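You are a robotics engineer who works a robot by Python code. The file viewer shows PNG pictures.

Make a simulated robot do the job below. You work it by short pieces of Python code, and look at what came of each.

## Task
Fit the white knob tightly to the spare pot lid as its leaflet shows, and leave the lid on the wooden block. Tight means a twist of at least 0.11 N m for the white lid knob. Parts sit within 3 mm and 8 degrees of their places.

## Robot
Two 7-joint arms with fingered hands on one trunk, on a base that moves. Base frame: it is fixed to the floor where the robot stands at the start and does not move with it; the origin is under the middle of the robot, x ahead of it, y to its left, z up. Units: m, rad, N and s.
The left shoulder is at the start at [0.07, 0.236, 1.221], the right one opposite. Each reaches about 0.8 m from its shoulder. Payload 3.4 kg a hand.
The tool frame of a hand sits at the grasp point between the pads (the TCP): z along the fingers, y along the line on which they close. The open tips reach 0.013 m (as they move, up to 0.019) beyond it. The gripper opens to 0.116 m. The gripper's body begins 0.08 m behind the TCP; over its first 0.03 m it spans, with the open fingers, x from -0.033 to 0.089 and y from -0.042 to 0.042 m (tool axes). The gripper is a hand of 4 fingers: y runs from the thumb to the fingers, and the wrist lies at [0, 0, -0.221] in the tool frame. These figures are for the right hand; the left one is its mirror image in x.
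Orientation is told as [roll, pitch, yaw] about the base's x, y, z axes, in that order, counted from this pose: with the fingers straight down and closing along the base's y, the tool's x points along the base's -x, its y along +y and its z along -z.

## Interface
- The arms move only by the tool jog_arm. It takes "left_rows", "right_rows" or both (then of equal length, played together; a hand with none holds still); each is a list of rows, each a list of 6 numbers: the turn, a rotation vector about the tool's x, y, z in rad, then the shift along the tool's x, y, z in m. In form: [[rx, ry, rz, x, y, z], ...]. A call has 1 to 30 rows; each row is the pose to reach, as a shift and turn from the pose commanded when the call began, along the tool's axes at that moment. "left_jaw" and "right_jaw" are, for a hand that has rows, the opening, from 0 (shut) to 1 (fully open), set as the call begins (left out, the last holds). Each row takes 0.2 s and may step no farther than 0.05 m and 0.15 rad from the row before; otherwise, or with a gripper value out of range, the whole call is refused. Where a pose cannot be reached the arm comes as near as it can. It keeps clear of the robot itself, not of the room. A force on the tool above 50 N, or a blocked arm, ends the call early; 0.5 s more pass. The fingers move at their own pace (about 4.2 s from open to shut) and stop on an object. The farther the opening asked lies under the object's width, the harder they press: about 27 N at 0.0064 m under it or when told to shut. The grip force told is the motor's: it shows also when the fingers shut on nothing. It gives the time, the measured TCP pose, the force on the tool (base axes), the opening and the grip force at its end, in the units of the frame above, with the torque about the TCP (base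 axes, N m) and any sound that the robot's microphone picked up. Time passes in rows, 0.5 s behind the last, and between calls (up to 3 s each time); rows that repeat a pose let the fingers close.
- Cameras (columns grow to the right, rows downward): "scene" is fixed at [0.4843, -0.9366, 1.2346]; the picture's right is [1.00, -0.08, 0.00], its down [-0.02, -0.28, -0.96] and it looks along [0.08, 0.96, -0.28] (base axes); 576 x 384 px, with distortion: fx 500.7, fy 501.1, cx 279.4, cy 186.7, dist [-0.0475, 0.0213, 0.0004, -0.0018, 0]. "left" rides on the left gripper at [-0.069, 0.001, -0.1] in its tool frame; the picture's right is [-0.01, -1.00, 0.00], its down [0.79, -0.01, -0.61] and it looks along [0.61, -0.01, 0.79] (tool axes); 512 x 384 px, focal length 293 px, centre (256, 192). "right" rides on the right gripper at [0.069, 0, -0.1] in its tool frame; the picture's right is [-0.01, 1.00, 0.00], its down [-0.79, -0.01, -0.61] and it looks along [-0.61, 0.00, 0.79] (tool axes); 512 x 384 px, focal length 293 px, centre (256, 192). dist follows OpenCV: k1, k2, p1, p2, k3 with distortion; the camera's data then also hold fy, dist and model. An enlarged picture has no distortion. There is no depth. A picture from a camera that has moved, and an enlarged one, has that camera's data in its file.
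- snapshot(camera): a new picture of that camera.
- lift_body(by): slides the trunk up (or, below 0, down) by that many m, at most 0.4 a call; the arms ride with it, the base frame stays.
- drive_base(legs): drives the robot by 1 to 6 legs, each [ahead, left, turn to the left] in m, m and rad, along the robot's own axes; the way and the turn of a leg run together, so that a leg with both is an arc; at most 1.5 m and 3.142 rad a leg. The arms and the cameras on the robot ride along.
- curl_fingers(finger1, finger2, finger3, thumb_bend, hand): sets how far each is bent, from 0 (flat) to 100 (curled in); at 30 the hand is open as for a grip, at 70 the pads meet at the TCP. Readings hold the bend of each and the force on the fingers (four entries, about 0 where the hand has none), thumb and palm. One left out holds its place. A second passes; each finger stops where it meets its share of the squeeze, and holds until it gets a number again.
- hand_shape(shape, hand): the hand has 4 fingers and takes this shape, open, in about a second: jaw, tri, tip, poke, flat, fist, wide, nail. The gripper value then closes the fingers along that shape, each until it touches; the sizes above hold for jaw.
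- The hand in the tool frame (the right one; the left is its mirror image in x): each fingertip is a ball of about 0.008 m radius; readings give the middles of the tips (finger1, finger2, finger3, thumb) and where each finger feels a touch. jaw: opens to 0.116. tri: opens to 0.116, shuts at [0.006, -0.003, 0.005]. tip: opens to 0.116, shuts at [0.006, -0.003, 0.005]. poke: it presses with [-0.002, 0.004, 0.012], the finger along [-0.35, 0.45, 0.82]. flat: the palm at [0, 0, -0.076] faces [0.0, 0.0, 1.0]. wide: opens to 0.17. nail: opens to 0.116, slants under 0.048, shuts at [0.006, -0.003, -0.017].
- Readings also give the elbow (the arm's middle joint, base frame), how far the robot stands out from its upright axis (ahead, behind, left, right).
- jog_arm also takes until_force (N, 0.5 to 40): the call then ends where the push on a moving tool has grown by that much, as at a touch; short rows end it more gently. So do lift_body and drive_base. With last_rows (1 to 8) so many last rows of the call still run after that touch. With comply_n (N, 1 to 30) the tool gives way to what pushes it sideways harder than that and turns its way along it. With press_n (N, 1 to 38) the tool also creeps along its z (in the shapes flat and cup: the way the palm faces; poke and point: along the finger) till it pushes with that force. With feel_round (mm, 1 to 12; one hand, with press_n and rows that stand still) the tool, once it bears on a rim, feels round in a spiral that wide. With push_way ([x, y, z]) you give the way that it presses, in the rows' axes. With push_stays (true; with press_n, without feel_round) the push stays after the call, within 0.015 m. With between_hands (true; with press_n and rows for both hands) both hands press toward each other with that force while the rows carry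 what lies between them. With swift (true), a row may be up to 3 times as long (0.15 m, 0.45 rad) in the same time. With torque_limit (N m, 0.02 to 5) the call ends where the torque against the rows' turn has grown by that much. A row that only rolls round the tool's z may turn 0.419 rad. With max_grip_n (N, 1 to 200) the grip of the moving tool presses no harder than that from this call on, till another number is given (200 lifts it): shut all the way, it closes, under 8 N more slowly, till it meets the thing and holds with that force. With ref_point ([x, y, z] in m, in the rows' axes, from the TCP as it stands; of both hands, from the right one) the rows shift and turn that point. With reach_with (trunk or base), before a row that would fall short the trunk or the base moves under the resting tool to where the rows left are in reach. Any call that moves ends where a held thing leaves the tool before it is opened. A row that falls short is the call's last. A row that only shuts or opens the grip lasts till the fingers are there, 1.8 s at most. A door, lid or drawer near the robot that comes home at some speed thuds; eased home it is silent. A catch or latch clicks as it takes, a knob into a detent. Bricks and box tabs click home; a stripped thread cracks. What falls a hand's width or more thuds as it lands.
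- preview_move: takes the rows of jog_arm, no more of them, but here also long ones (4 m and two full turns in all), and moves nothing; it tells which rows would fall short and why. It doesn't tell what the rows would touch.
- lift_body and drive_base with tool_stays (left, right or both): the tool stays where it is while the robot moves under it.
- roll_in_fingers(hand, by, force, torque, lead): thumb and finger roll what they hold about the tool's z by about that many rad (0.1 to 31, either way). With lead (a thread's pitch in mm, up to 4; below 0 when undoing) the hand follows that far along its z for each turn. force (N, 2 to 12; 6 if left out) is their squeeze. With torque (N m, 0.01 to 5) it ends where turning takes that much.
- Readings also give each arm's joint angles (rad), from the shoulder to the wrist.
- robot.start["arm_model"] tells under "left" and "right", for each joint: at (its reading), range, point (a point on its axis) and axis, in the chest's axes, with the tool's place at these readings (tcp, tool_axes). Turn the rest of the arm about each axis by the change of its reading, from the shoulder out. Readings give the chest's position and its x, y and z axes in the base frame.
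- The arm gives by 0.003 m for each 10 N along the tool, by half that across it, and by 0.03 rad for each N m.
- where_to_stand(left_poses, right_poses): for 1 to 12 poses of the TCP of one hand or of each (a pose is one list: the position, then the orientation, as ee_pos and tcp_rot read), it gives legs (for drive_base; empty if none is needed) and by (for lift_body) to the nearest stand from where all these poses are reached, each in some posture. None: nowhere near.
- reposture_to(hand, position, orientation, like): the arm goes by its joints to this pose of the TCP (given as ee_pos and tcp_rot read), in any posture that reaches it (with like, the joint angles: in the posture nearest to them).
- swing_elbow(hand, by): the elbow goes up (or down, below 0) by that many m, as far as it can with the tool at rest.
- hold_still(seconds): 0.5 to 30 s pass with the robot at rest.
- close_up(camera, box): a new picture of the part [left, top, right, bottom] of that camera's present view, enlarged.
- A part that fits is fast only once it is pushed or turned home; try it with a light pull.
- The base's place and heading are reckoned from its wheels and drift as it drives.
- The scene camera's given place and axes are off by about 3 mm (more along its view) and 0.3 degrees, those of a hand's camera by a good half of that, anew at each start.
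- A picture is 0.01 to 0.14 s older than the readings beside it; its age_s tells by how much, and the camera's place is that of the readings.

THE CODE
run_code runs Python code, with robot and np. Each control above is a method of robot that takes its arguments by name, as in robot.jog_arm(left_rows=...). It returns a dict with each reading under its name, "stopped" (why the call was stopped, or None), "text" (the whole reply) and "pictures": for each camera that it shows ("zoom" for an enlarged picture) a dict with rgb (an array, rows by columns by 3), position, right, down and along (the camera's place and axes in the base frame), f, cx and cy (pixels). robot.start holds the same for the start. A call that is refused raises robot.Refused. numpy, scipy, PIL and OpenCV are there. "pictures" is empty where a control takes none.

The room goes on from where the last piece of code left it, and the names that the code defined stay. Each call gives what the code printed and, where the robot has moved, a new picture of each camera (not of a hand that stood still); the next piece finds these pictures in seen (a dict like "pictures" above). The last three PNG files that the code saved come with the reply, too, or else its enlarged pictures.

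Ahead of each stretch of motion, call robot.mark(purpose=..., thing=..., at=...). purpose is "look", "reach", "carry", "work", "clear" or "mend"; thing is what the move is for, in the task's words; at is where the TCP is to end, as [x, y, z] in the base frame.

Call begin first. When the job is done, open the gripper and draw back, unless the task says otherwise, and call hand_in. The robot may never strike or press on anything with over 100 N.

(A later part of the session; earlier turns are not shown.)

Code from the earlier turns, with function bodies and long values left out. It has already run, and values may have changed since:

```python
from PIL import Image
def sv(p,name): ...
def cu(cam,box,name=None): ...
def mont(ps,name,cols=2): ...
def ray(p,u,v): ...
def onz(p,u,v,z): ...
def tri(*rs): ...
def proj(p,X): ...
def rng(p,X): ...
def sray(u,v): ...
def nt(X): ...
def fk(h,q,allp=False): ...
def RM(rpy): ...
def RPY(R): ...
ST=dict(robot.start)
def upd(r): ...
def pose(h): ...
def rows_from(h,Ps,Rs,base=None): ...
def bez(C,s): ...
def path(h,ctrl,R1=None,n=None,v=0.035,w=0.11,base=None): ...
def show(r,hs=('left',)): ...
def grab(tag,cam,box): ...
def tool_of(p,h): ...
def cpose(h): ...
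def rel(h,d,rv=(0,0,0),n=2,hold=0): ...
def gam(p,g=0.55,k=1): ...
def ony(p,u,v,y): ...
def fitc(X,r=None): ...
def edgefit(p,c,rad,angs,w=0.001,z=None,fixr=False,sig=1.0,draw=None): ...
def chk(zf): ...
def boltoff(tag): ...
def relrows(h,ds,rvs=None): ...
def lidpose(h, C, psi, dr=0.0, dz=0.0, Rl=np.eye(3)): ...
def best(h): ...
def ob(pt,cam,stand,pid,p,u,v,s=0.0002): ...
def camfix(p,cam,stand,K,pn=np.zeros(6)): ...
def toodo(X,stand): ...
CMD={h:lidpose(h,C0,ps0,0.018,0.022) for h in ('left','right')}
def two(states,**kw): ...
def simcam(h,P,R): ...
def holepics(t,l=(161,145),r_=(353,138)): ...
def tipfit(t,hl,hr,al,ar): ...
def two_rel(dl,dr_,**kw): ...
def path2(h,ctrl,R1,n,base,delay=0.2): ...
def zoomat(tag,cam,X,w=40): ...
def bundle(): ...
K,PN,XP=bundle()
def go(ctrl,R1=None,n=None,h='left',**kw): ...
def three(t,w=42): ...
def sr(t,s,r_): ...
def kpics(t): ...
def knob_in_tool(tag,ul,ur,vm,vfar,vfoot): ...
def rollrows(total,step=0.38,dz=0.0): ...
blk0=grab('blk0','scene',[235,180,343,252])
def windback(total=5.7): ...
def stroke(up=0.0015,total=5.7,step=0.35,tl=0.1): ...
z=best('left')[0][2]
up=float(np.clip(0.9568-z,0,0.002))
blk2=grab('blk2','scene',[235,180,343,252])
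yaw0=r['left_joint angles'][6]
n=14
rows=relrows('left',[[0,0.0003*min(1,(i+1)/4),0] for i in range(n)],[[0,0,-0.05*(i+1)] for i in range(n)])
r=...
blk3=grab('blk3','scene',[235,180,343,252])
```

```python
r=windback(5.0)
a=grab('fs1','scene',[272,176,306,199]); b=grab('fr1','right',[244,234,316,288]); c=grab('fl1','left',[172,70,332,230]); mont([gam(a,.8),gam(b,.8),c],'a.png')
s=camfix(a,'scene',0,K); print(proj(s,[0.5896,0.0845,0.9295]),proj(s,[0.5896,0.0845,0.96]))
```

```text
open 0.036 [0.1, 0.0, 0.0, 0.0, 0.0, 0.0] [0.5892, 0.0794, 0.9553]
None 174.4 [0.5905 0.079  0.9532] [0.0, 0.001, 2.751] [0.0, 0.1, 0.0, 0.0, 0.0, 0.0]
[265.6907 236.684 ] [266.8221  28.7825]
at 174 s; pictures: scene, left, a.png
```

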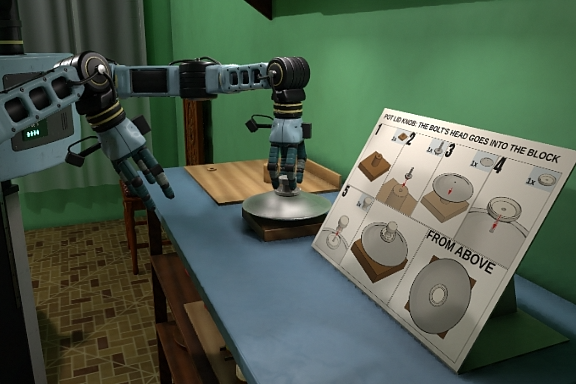

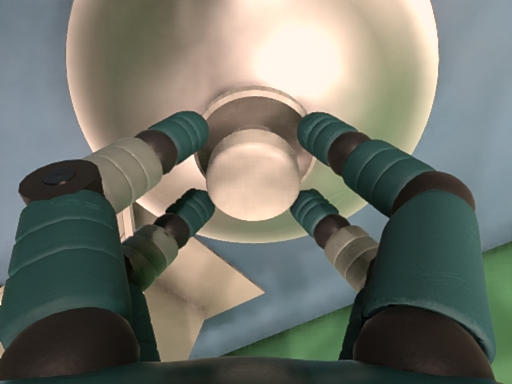

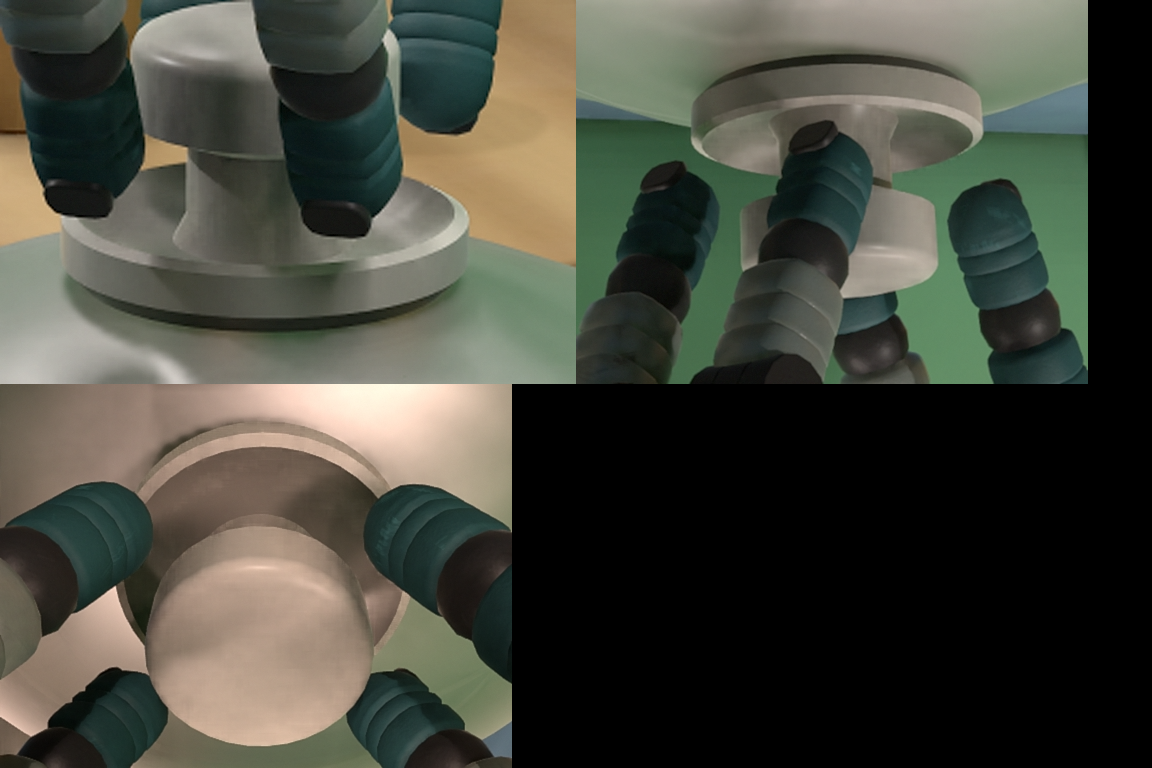

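```python
r=upd(robot.jog_arm(left_rows=relrows('left',[[0,0,0.0022]]*5),left_jaw=0.0,max_grip_n=10)); print('grip',r['time'],r['left_finger_gap'],r['left_finger forces'],r.get('left_mean force'),r['left_moment'])
yaw0=r['left_joint angles'][6]
r=upd(robot.jog_arm(left_rows=rollrows(2.85,0.1),press_n=5,torque_limit=0.14)); show(r); print('turned',yaw0-r['left_joint angles'][6]); kpics('zd')
blk3=grab('blk3','scene',[235,180,343,252]); mont([gam(blk0),gam(blk3)],'b.png')
```

```text
grip 175.9 0.0166 [6.6, 4.5, 6.2, 0.0, 4.7, 0.0] [-0.21, -0.13, 0.36] [-0.03, 0.01, -0.02]
t 184.3 stopped None
   left_ee_pos: [0.5899, 0.0792, 0.9548]
   left_tcp_rot: [-0.003, -0.008, -0.094]
   left_wrist_force: [0.7, 2.0, 6.5]
   left_moment: [0.01, 0.05, 0.03]
   left_finger_gap: 0.0172
   left_grasp_force: 9.9
   left_shape: tip
   left_bend: [66.0, 66.0, 65.0, 64.0]
   left_finger forces: [11.1, 8.5, 10.0, 0.1, 9.1, 0.1]
   left_fingertips: [[-0.019, 0.0138, 0.0041], [0.0193, 0.0147, 0.0038], [0.0193, -0.0162, 0.004], [-0.0191, -0.015, 0.0034]]
   left_touch: [[-0.0144, 0.0108, 0.0057], [0.0135, 0.0112, 0.0034], [0.0141, -0.0137, 0.0049], [-0.0143, -0.0113, 0.0042]]
   left_joint angles: [1.59, 0.304, -1.47, 0.977, -1.62, 1.663, -0.686]
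   left_elbow: [0.3917, 0.3138, 1.1467]
   left joints allow a turn about the tool's z of: [2.269, -3.665]
   robot x, y, heading: [-0.0203, 0.138, -0.304]
   chest position: [-0.0153, 0.1383, 1.1405]
turned 2.84
at 184 s; pictures: scene, left, a.png, b.png
```

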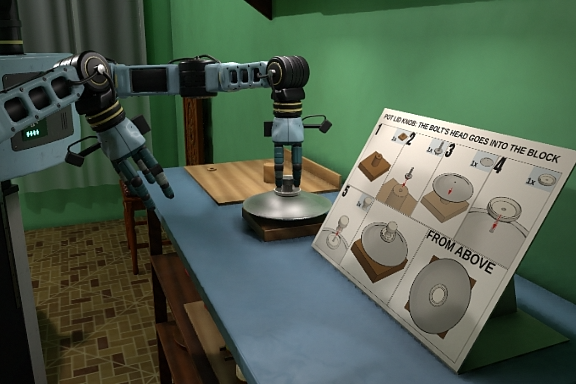

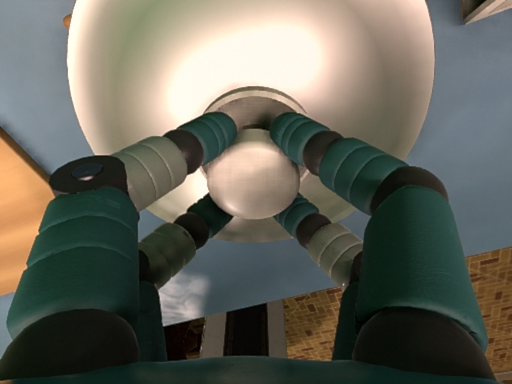

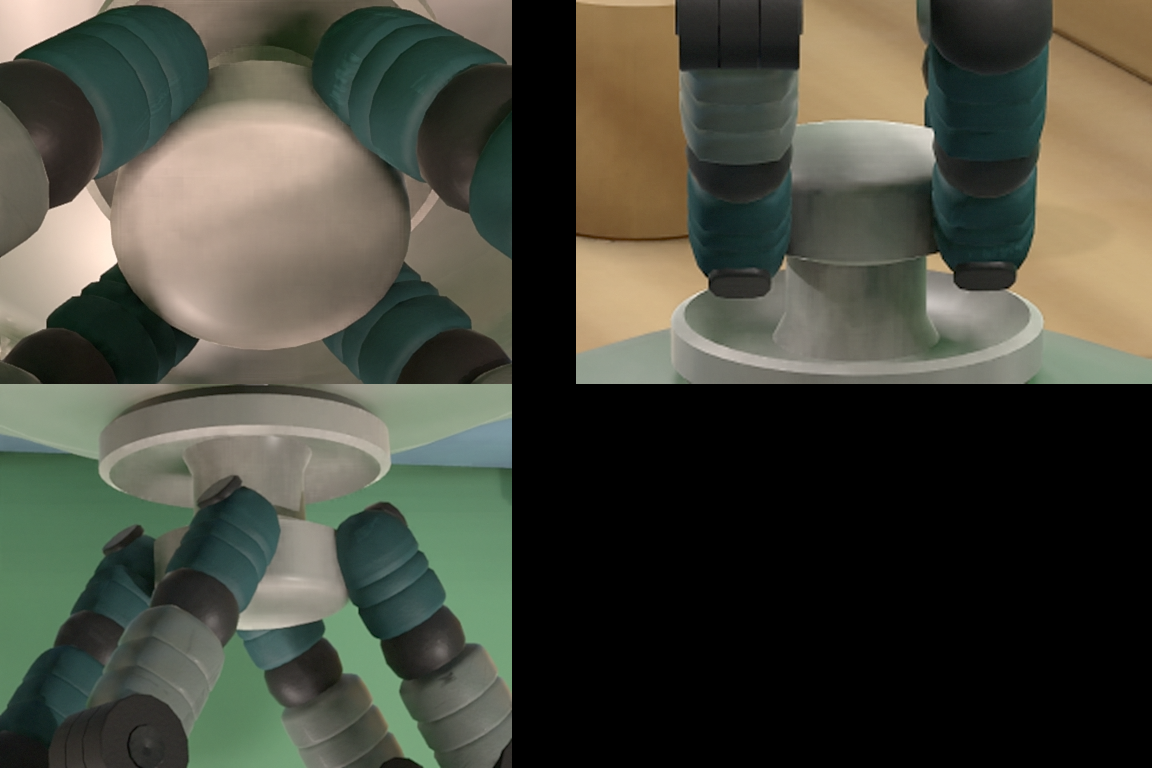

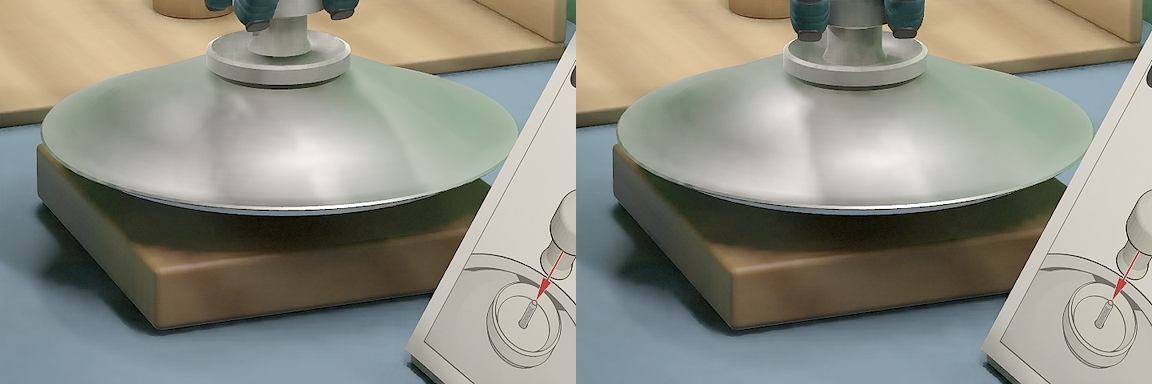

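```python
LOG=[]
def tw(total,step,tl,press=5):
    y0=ST['left_joint angles'][6]; n=max(1,int(round(abs(total)/step)))
    kw=dict(press_n=press) if press else {}
    r=upd(robot.jog_arm(left_rows=[[0,0,total*(i+1)/n,0,0,0] for i in range(n)],torque_limit=tl,**kw))
    extra=[l for l in r['text'].split('\n') if not l.startswith(('left','right','time','trunk','robot x','stands','chest'))]
    print('t',r['time'],'q7',r['left_joint angles'][6],'turned',round(y0-r['left_joint angles'][6],3),'M',r['left_moment'],'F',r['left_wrist_force'],'z',r['left_ee_pos'][2],r['left_finger forces'],extra); LOG.append(r); return r
r=tw(1.15,0.05,0.04); kpics('ze')
```

```text
t 189.2 q7 -1.588 turned 0.902 M [0.04, 0.02, 0.02] F [0.6, 0.7, -0.3] z 0.9552 [10.5, 7.4, 10.4, 0.0, 8.6, 0.1] ['stopped in row 19 (left hand): the torque grew by the amount asked; the commanded pose is now the measured one']
at 189 s; pictures: scene, left, a.png
```

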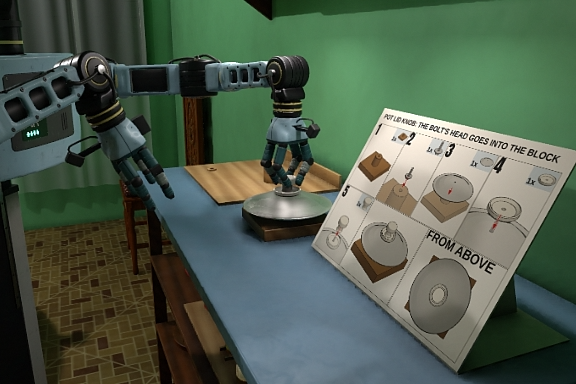

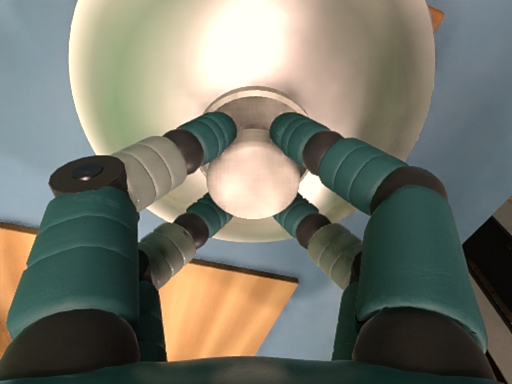

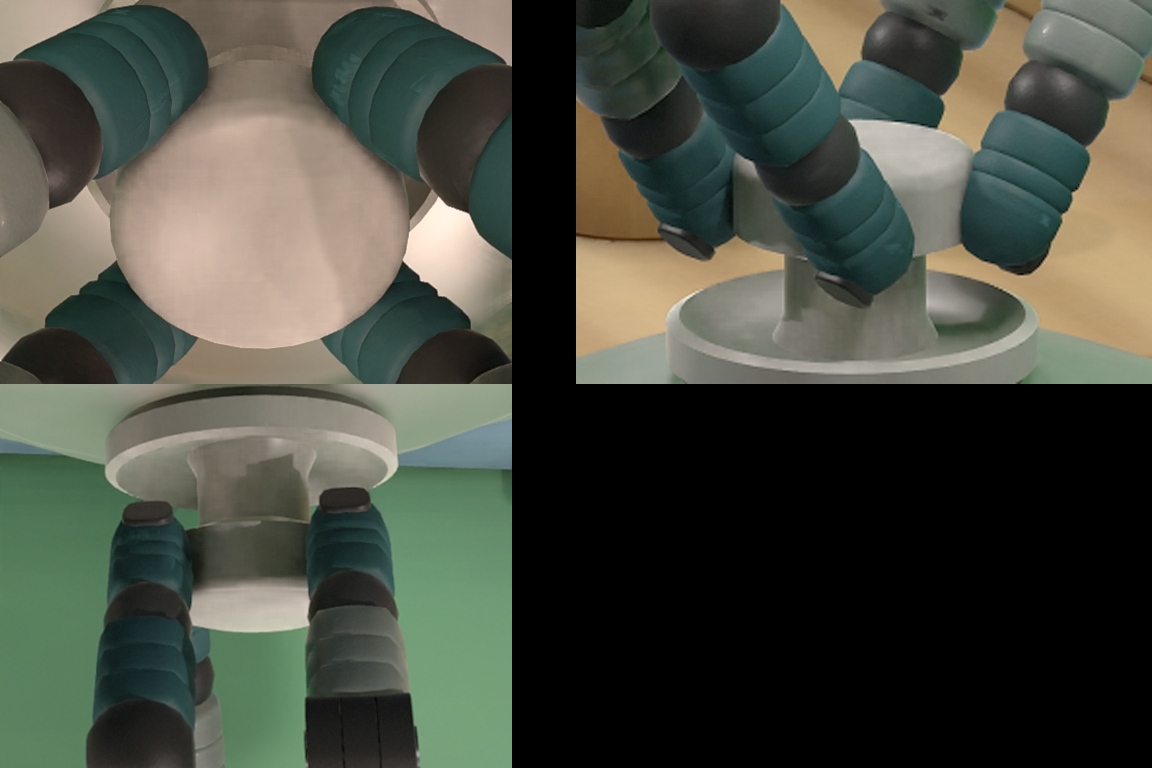

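```python
r=tw(0.3,0.04,0.15); kpics('zf')
```

```text
t 192.1 q7 -1.89 turned 0.302 M [0.07, 0.03, 0.02] F [1.3, 2.2, 5.6] z 0.9548 [11.0, 8.6, 11.9, 0.0, 9.1, 0.0] []
at 192 s; pictures: scene, left, a.png
```

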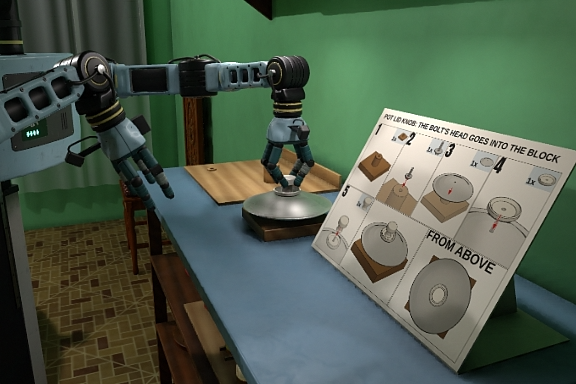

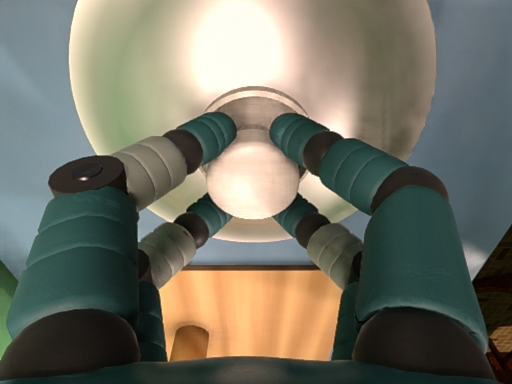

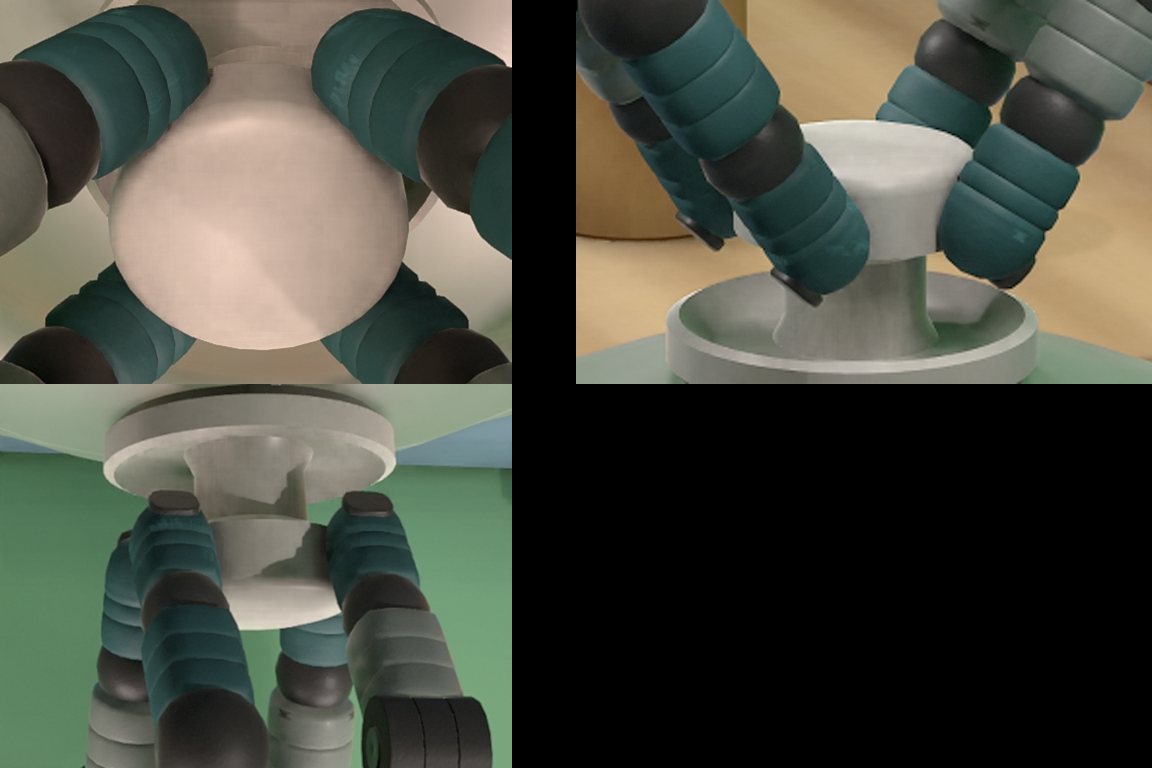

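```python
r=tw(0.98,0.05,0.055); kpics('zg')
```

```text
t 195.8 q7 -2.592 turned 0.702 M [0.05, 0.0, 0.02] F [-0.2, 0.2, 2.2] z 0.9551 [10.7, 7.1, 10.5, 0.0, 7.3, 0.0] ['stopped in row 16 (left hand): the torque grew by the amount asked; the commanded pose is now the measured one']
at 196 s; pictures: scene, left, a.png
```

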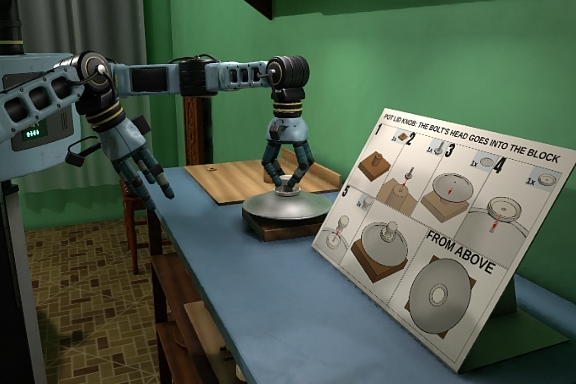

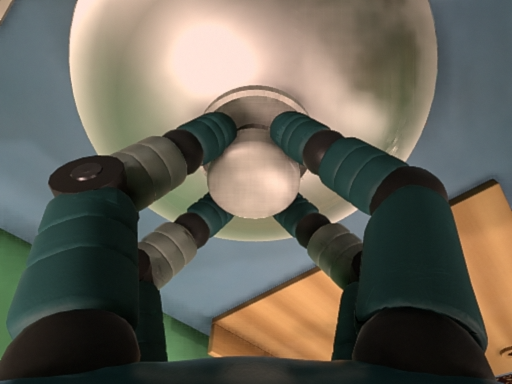

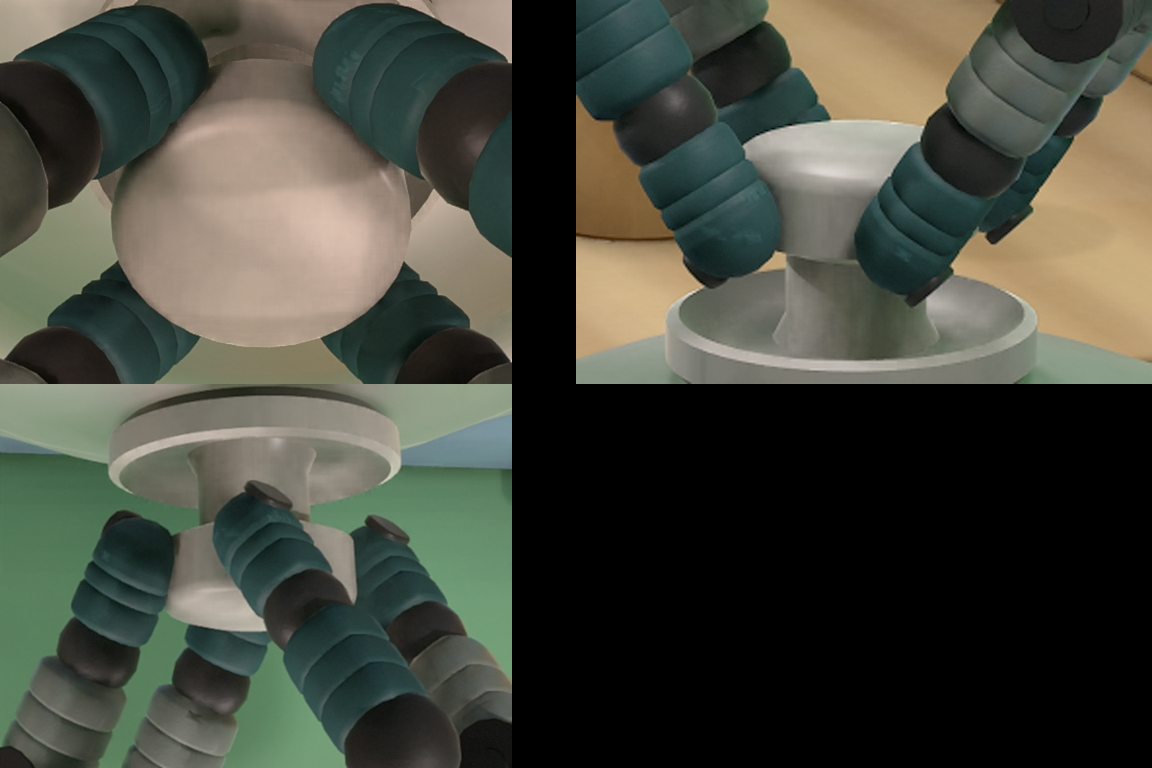

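```python
y0=ST['left_joint angles'][6]
rows=[[0]*6]*7+[[0,0,0.04*(i+1),0,0,0] for i in range(7)]
r=upd(robot.jog_arm(left_rows=rows,left_jaw=0.0,max_grip_n=16,press_n=20,torque_limit=0.15)); show(r); print(y0-r['left_joint angles'][6]); kpics('zh')
blk3=grab('blk3','scene',[235,180,343,252]); mont([gam(blk0),gam(blk3)],'b.png')
```

```text
t 200.2 stopped stopped in row 14 (left hand): the torque grew by the amount asked; the commanded pose is now the measured one
   left_ee_pos: [0.5899, 0.0781, 0.9545]
   left_tcp_rot: [0.01, 0.001, -2.264]
   left_wrist_force: [-2.1, -0.5, 3.6]
   left_moment: [-0.02, 0.06, 0.04]
   left_finger_gap: 0.017
   left_grasp_force: 15.9
   left_shape: tip
   left_bend: [67.0, 67.0, 65.0, 64.0]
   left_finger forces: [17.9, 14.0, 14.8, 0.1, 12.6, 0.0]
   left_fingertips: [[-0.02, 0.0123, 0.0047], [0.0187, 0.0138, 0.0035], [0.0191, -0.0153, 0.0038], [-0.0205, -0.0127, 0.003]]
   left_touch: [[-0.0143, 0.0096, 0.0047], [0.0134, 0.0109, 0.0039], [0.0144, -0.0119, 0.0051], [-0.0162, -0.0098, 0.0041]]
   left_joint angles: [1.599, 0.305, -1.487, 0.979, -1.606, 1.651, -2.859]
   left_elbow: [0.3952, 0.3169, 1.1513]
   left joints allow a turn about the tool's z of: [0.0, -5.76]
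   robot x, y, heading: [-0.0204, 0.138, -0.304]
   chest position: [-0.0145, 0.1372, 1.1399]
   stopped in row 14 (left hand): the torque grew by the amount asked; the commanded pose is now the measured one
0.2669999999999999
at 200 s; pictures: scene, left, a.png, b.png
```

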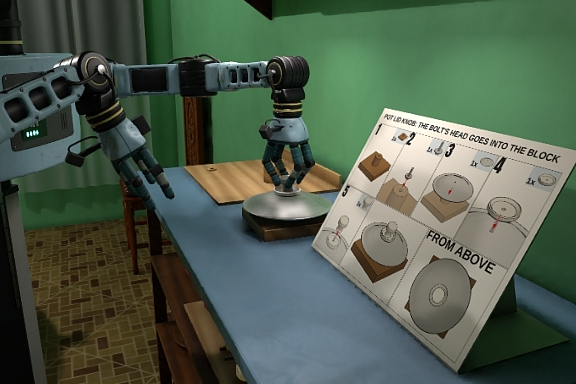

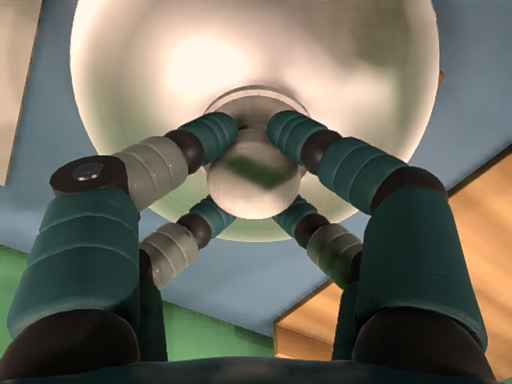

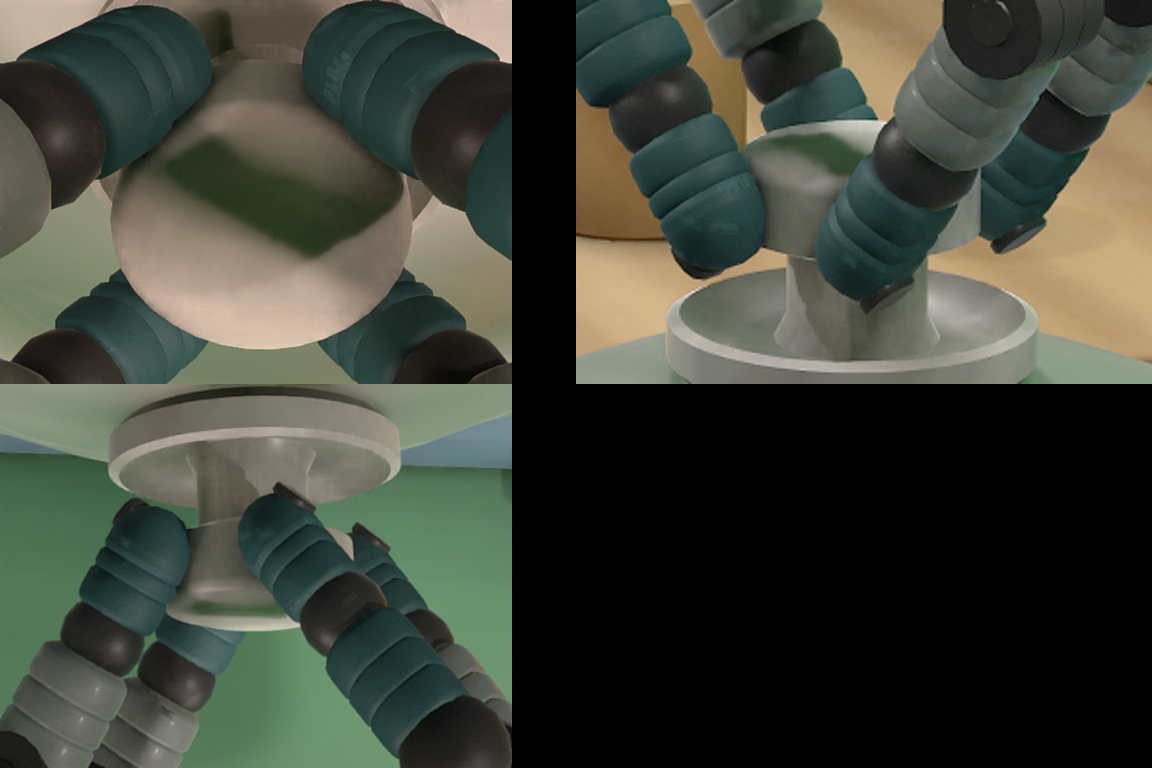

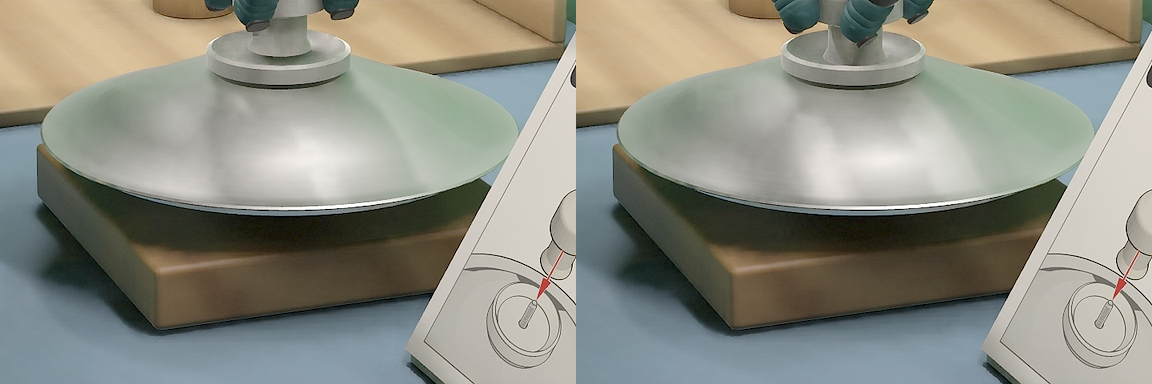

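```python
robot.mark(purpose='mend',thing='white knob',at=list(map(float,ST['left_ee_pos'])))
r=tw(-0.43,0.06,0.085,press=2)
Cn=np.array([0.5895,0.0788,0]); yw=np.radians(17); f=np.array([np.cos(yw),np.sin(yw),0]); Rr2=RM([0,-0.70,yw])
pre=Cn-f*0.119+[0,0,0.8916]
CMD['right']=best('right')
rows=path('right',[pre-f*0.04+[0,0,0.01],pre],Rr2,n=12,base=CMD['right']); print(robot.preview_move(right_rows=rows)['text'])
kpics('zi')
```

```text
t 202.3 q7 -2.431 turned -0.428 M [0.01, 0.02, 0.01] F [0.2, -0.3, 1.9] z 0.9548 [15.6, 12.6, 13.9, 0.1, 12.3, 0.0] []
every row is in reach
right fingertips at the last pose, as now bent (base frame): [[0.451, 0.089, 0.875], [0.478, 0.097, 0.9], [0.508, 0.001, 0.9], [0.48, -0.008, 0.876]]
at 202 s; pictures: scene, left, a.png
```

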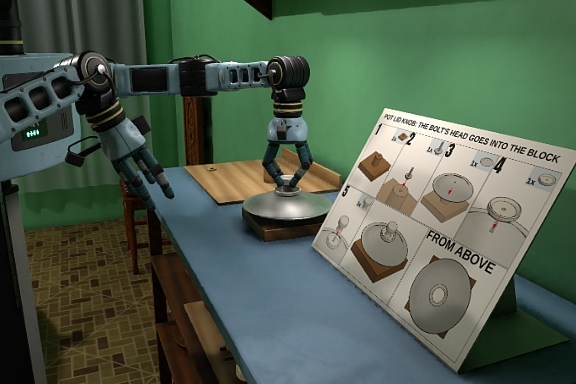

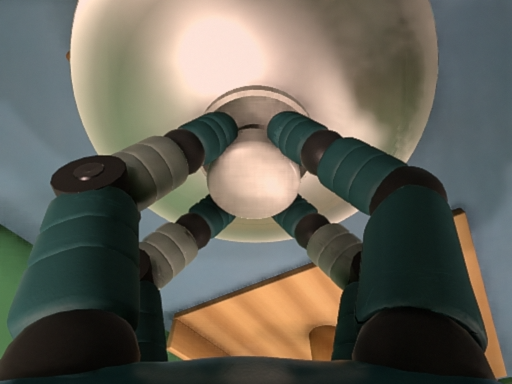

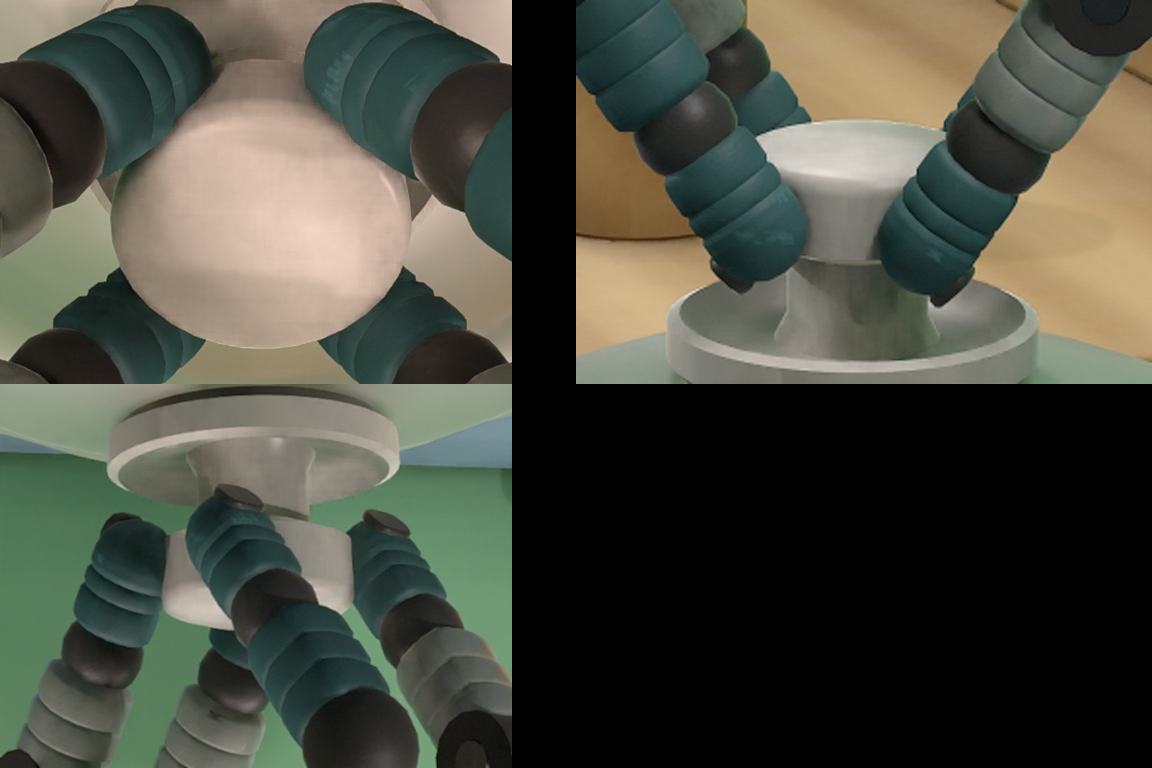

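```python
robot.mark(purpose='reach',thing='spare pot lid',at=list(map(float,Cn-f*0.108+[0,0,0.8916])))
r=go([pre-f*0.04+[0,0,0.01],pre],Rr2,n=12,h='right',max_grip_n=2)
a=grab('g1s','scene',[215,175,287,223]); b=grab('g1r','right',None); mont([gam(a),gam(b,.7)],'a.png')
q=camfix(b,'right',0,K); im=gam(b,.7)['rgb'].copy(); c=np.r_[Cn[:2],0.096]
for w in (0.004,0.002): c,e=edgefit(q,np.r_[c[:2],0.899],0.0962,np.arange(170,226,2),w=w,fixr=True,draw=im)
print(c,e); Image.fromarray(im).resize((1024,768)).save('b.png')
```

```text
t 205.2 stopped None ["right joints allow a turn about the tool's z of: [3.316, -3.665]"]
err mm [ 0.534  -0.3713  0.5136] [-0.0067  0.003  -0.0015] F [-0.2, -0.5, 0.0] [0.0, 0.1, 0.0, 0.1, 0.0, 0.0] 0.0856 None
[0.5911 0.0803] 0.0007397690823803052
at 205 s; pictures: scene, right, a.png, b.png
```

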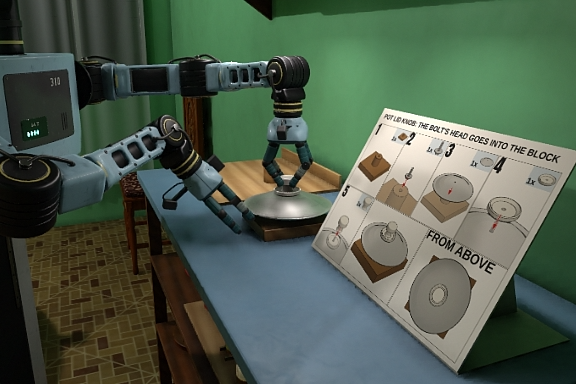

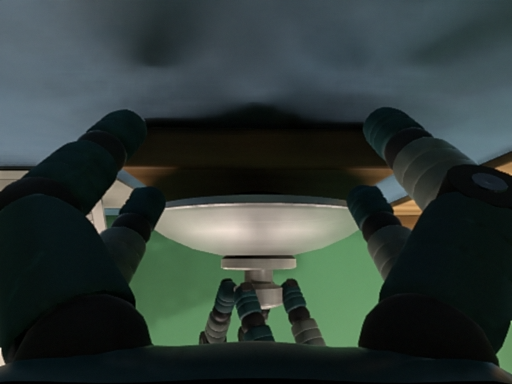

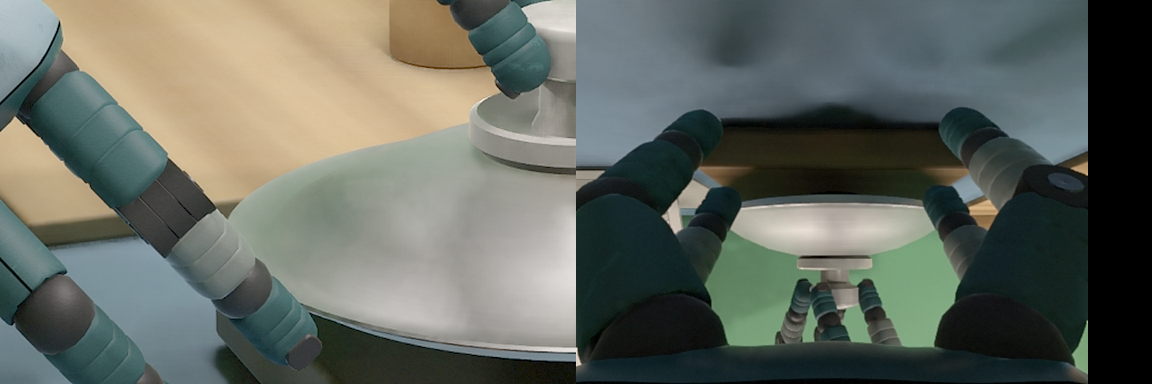

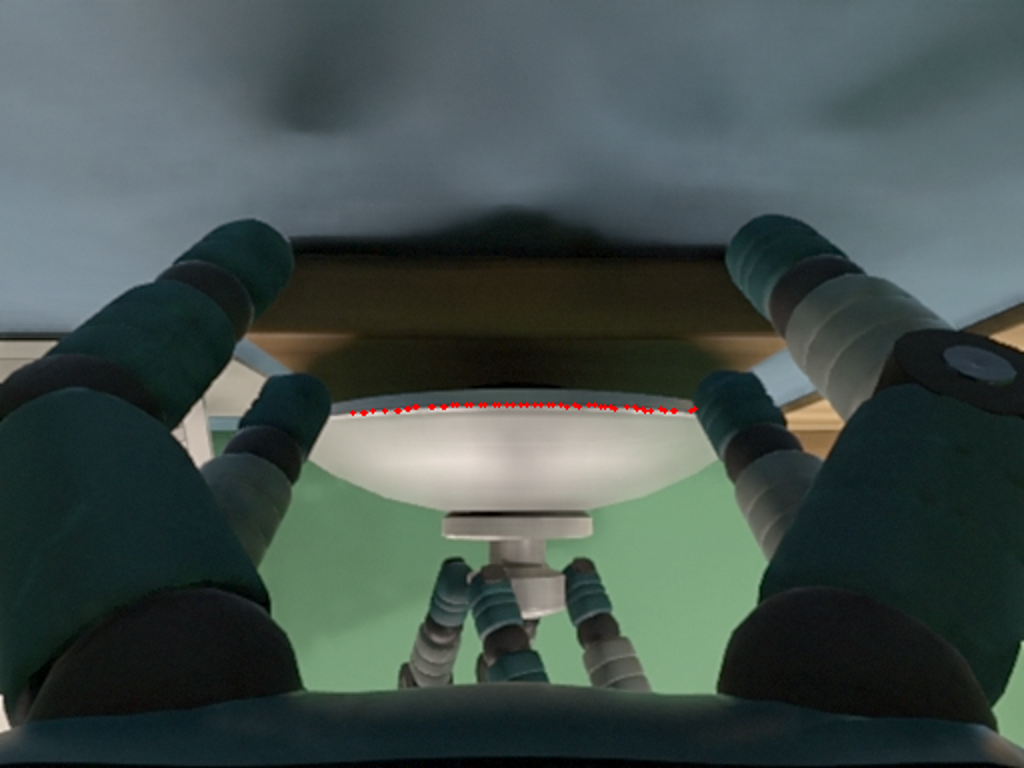

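```python
gl=np.array([-f[1],f[0],0]); ds=[f*x+(gl*0.0015+np.array([0,0,0.0006]))*min(1,x/0.007) for x in (0.003,0.0065,0.009,0.0105,0.0115,0.0123)]
r=upd(robot.jog_arm(right_rows=relrows('right',ds),until_force=5)); show(r,('left','right'))
a=grab('g2s','scene',[215,175,287,223]); b=grab('g2r','right',[110,160,402,330]); mont([gam(a),gam(b,.7)],'a.png')
```

```text
t 206.8 stopped None
   left_ee_pos: [0.59, 0.0787, 0.9547]
   left_tcp_rot: [0.007, 0.0, -1.838]
   left_wrist_force: [-1.1, -1.1, 1.8]
   left_moment: [-0.04, 0.03, 0.02]
   left_finger_gap: 0.0164
   left_grasp_force: 16.0
   left_shape: tip
   left_bend: [67.0, 66.0, 65.0, 65.0]
   left_finger forces: [17.6, 14.1, 15.6, 0.0, 14.7, 0.0]
   left_fingertips: [[-0.02, 0.0123, 0.0047], [0.0189, 0.0141, 0.0026], [0.0191, -0.0153, 0.0038], [-0.0189, -0.0124, 0.0027]]
   left_touch: [[-0.0147, 0.0104, 0.0049], [0.0142, 0.011, 0.0038], [0.0159, -0.0117, 0.0048], [-0.0155, -0.0091, 0.0043]]
   left_joint angles: [1.599, 0.307, -1.484, 0.983, -1.607, 1.656, -2.429]
   left_elbow: [0.3912, 0.3121, 1.1489]
   right_ee_pos: [0.4874, 0.0492, 0.8913]
   right_tcp_rot: [-0.005, -0.696, 0.299]
   right_wrist_force: [-0.6, 0.1, 0.0]
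   right_moment: [-0.03, 0.02, -0.05]
   right_finger_gap: 0.0856
   right_grasp_force: 0.1
   right_shape: jaw
   right_bend: [41.0, 41.0, 41.0, 41.0]
   right_finger forces: [0.0, 0.0, 0.5, 0.1, 0.0, 0.1]
   right_fingertips: [[0.0189, 0.0499, 0.0048], [-0.0191, 0.0499, 0.005], [-0.0194, -0.0509, 0.0044], [0.0194, -0.051, 0.0057]]
   right_touch: [-, -, [-0.0226, -0.0468, 0.0089], -]
   right_joint angles: [1.141, 0.37, -1.381, 1.843, 0.672, -1.223, -0.703]
   right_elbow: [0.1909, -0.2492, 1.0345]
   right joints allow a turn about the tool's z of: [3.316, -3.491]
   robot x, y, heading: [-0.0204, 0.138, -0.304]
   chest position: [-0.0141, 0.139, 1.1407]
at 207 s; pictures: scene, right, a.png
```

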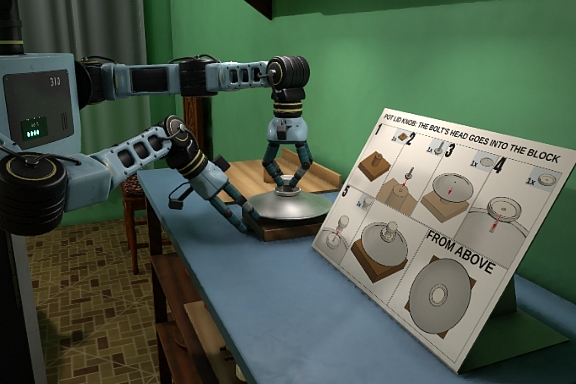

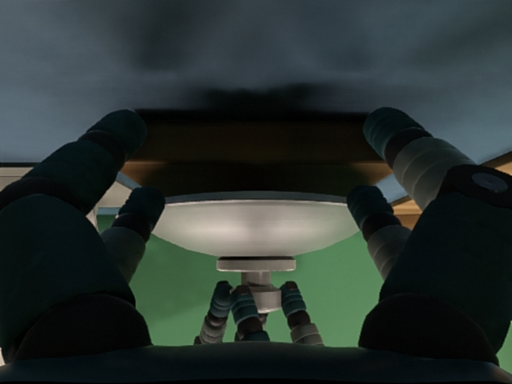

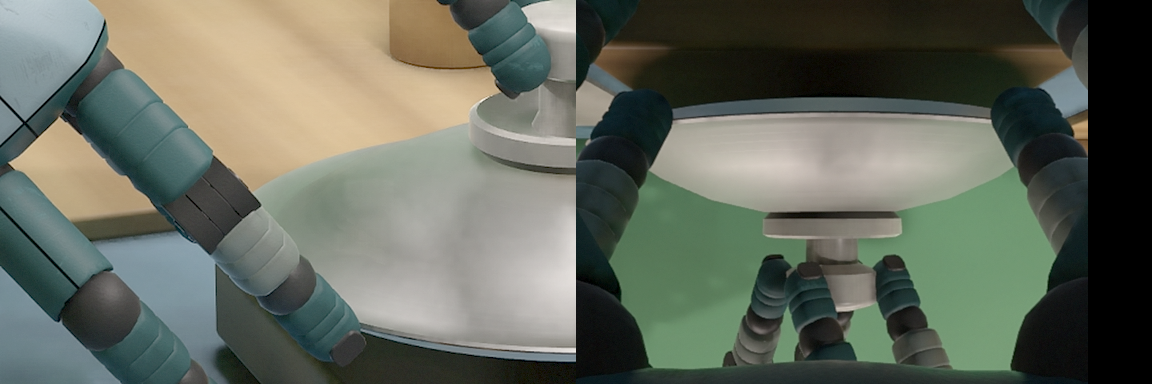

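```python
robot.mark(purpose='work',thing='spare pot lid',at=list(map(float,np.array(ST['right_ee_pos'])+f*0.0027)))
r=upd(robot.jog_arm(right_rows=relrows('right',[(f*0.0027-gl*0.0006)*a for a in (0.4,0.75,1)]),until_force=6)); print(r['stopped'],r['right_wrist_force'],r['right_finger forces'],r['right_finger_gap'],r['left_wrist_force'],r['left_moment'])
a=grab('g3s','scene',[215,175,287,223]); b=grab('g3r','right',[110,160,402,330]); c=grab('g3l','left',None); mont([gam(a),gam(b,.7)],'a.png')
```

```text
None [-2.9, -1.0, 0.0] [0.0, 0.8, 2.1, 0.0, 0.1, 0.0] 0.085 [-1.0, 0.4, 2.4] [-0.03, -0.05, 0.03]
at 208 s; pictures: scene, a.png
```

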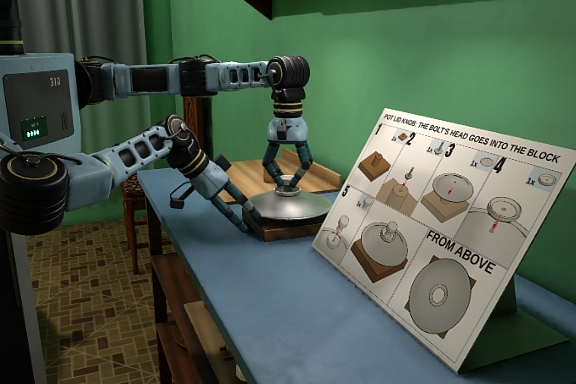

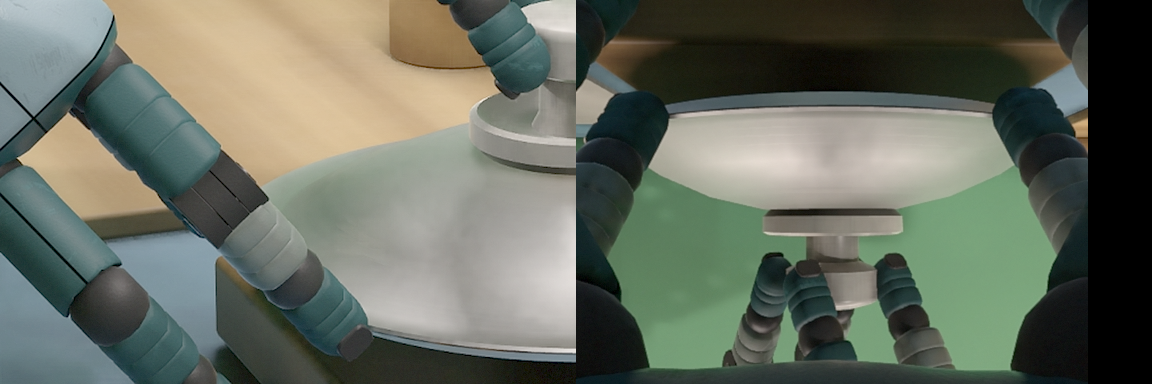

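```python
robot.mark(purpose='work',thing='white knob',at=list(map(float,ST['left_ee_pos'])))
pre_l=grab('g3z','left',[190,75,320,172])
y0=ST['left_joint angles'][6]
rows=[[0]*6]*2+[[0,0,0.025*(i+1),0,0,0] for i in range(18)]
r=upd(robot.jog_arm(left_rows=rows,press_n=10,torque_limit=0.17)); show(r,('left','right')); print(y0-r['left_joint angles'][6])
a=grab('g4s','scene',[215,175,287,223]); b=grab('g4r','right',[110,160,402,330]); c=grab('g4z','left',[190,75,320,172]); mont([gam(a),gam(b,.7),pre_l,c],'a.png')
```

```text
t 210.9 stopped stopped in row 9 (left hand): the torque grew by the amount asked; the commanded pose is now the measured one
   left_ee_pos: [0.5893, 0.0787, 0.9546]
   left_tcp_rot: [0.014, -0.005, -1.959]
   left_wrist_force: [-2.9, -0.6, 1.7]
   left_moment: [0.01, 0.04, 0.13]
   left_finger_gap: 0.0166
   left_grasp_force: 15.9
   left_shape: tip
   left_bend: [67.0, 67.0, 65.0, 65.0]
   left_finger forces: [17.2, 15.0, 14.6, 0.0, 14.4, 0.1]
   left_fingertips: [[-0.02, 0.0123, 0.0047], [0.0188, 0.0124, 0.0032], [0.0183, -0.0152, 0.0044], [-0.0201, -0.0122, 0.0034]]
   left_touch: [[-0.0144, 0.0098, 0.0051], [0.0139, 0.0105, 0.0044], [0.0147, -0.0118, 0.0051], [-0.0159, -0.01, 0.0042]]
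   left_joint angles: [1.597, 0.309, -1.484, 0.986, -1.607, 1.649, -2.552]
   left_elbow: [0.3926, 0.3156, 1.1501]
   right_ee_pos: [0.489, 0.0498, 0.8924]
   right_tcp_rot: [-0.007, -0.698, 0.291]
   right_wrist_force: [-3.0, -1.0, 0.9]
   right_moment: [-0.01, -0.07, -0.12]
   right_finger_gap: 0.0858
   right_grasp_force: 0.0
   right_shape: jaw
   right_bend: [41.0, 40.0, 40.0, 41.0]
   right_finger forces: [0.0, 0.3, 2.5, 0.0, 0.0, 0.0]
   right_fingertips: [[0.0189, 0.0499, 0.0048], [-0.0194, 0.0505, 0.0047], [-0.0187, -0.0509, 0.0049], [0.0194, -0.051, 0.0057]]
   right_touch: [-, -, [-0.0222, -0.0482, 0.01], -]
   right_joint angles: [1.143, 0.363, -1.379, 1.834, 0.667, -1.229, -0.698]
   right_elbow: [0.1886, -0.2482, 1.0361]
   left joints allow a turn about the tool's z of: [0.349, -5.585]
   robot x, y, heading: [-0.0204, 0.138, -0.304]
   chest position: [-0.0158, 0.1391, 1.141]
   stopped in row 9 (left hand): the torque grew by the amount asked; the commanded pose is now the measured one
0.12300000000000022
at 211 s; pictures: scene, left, a.png
```

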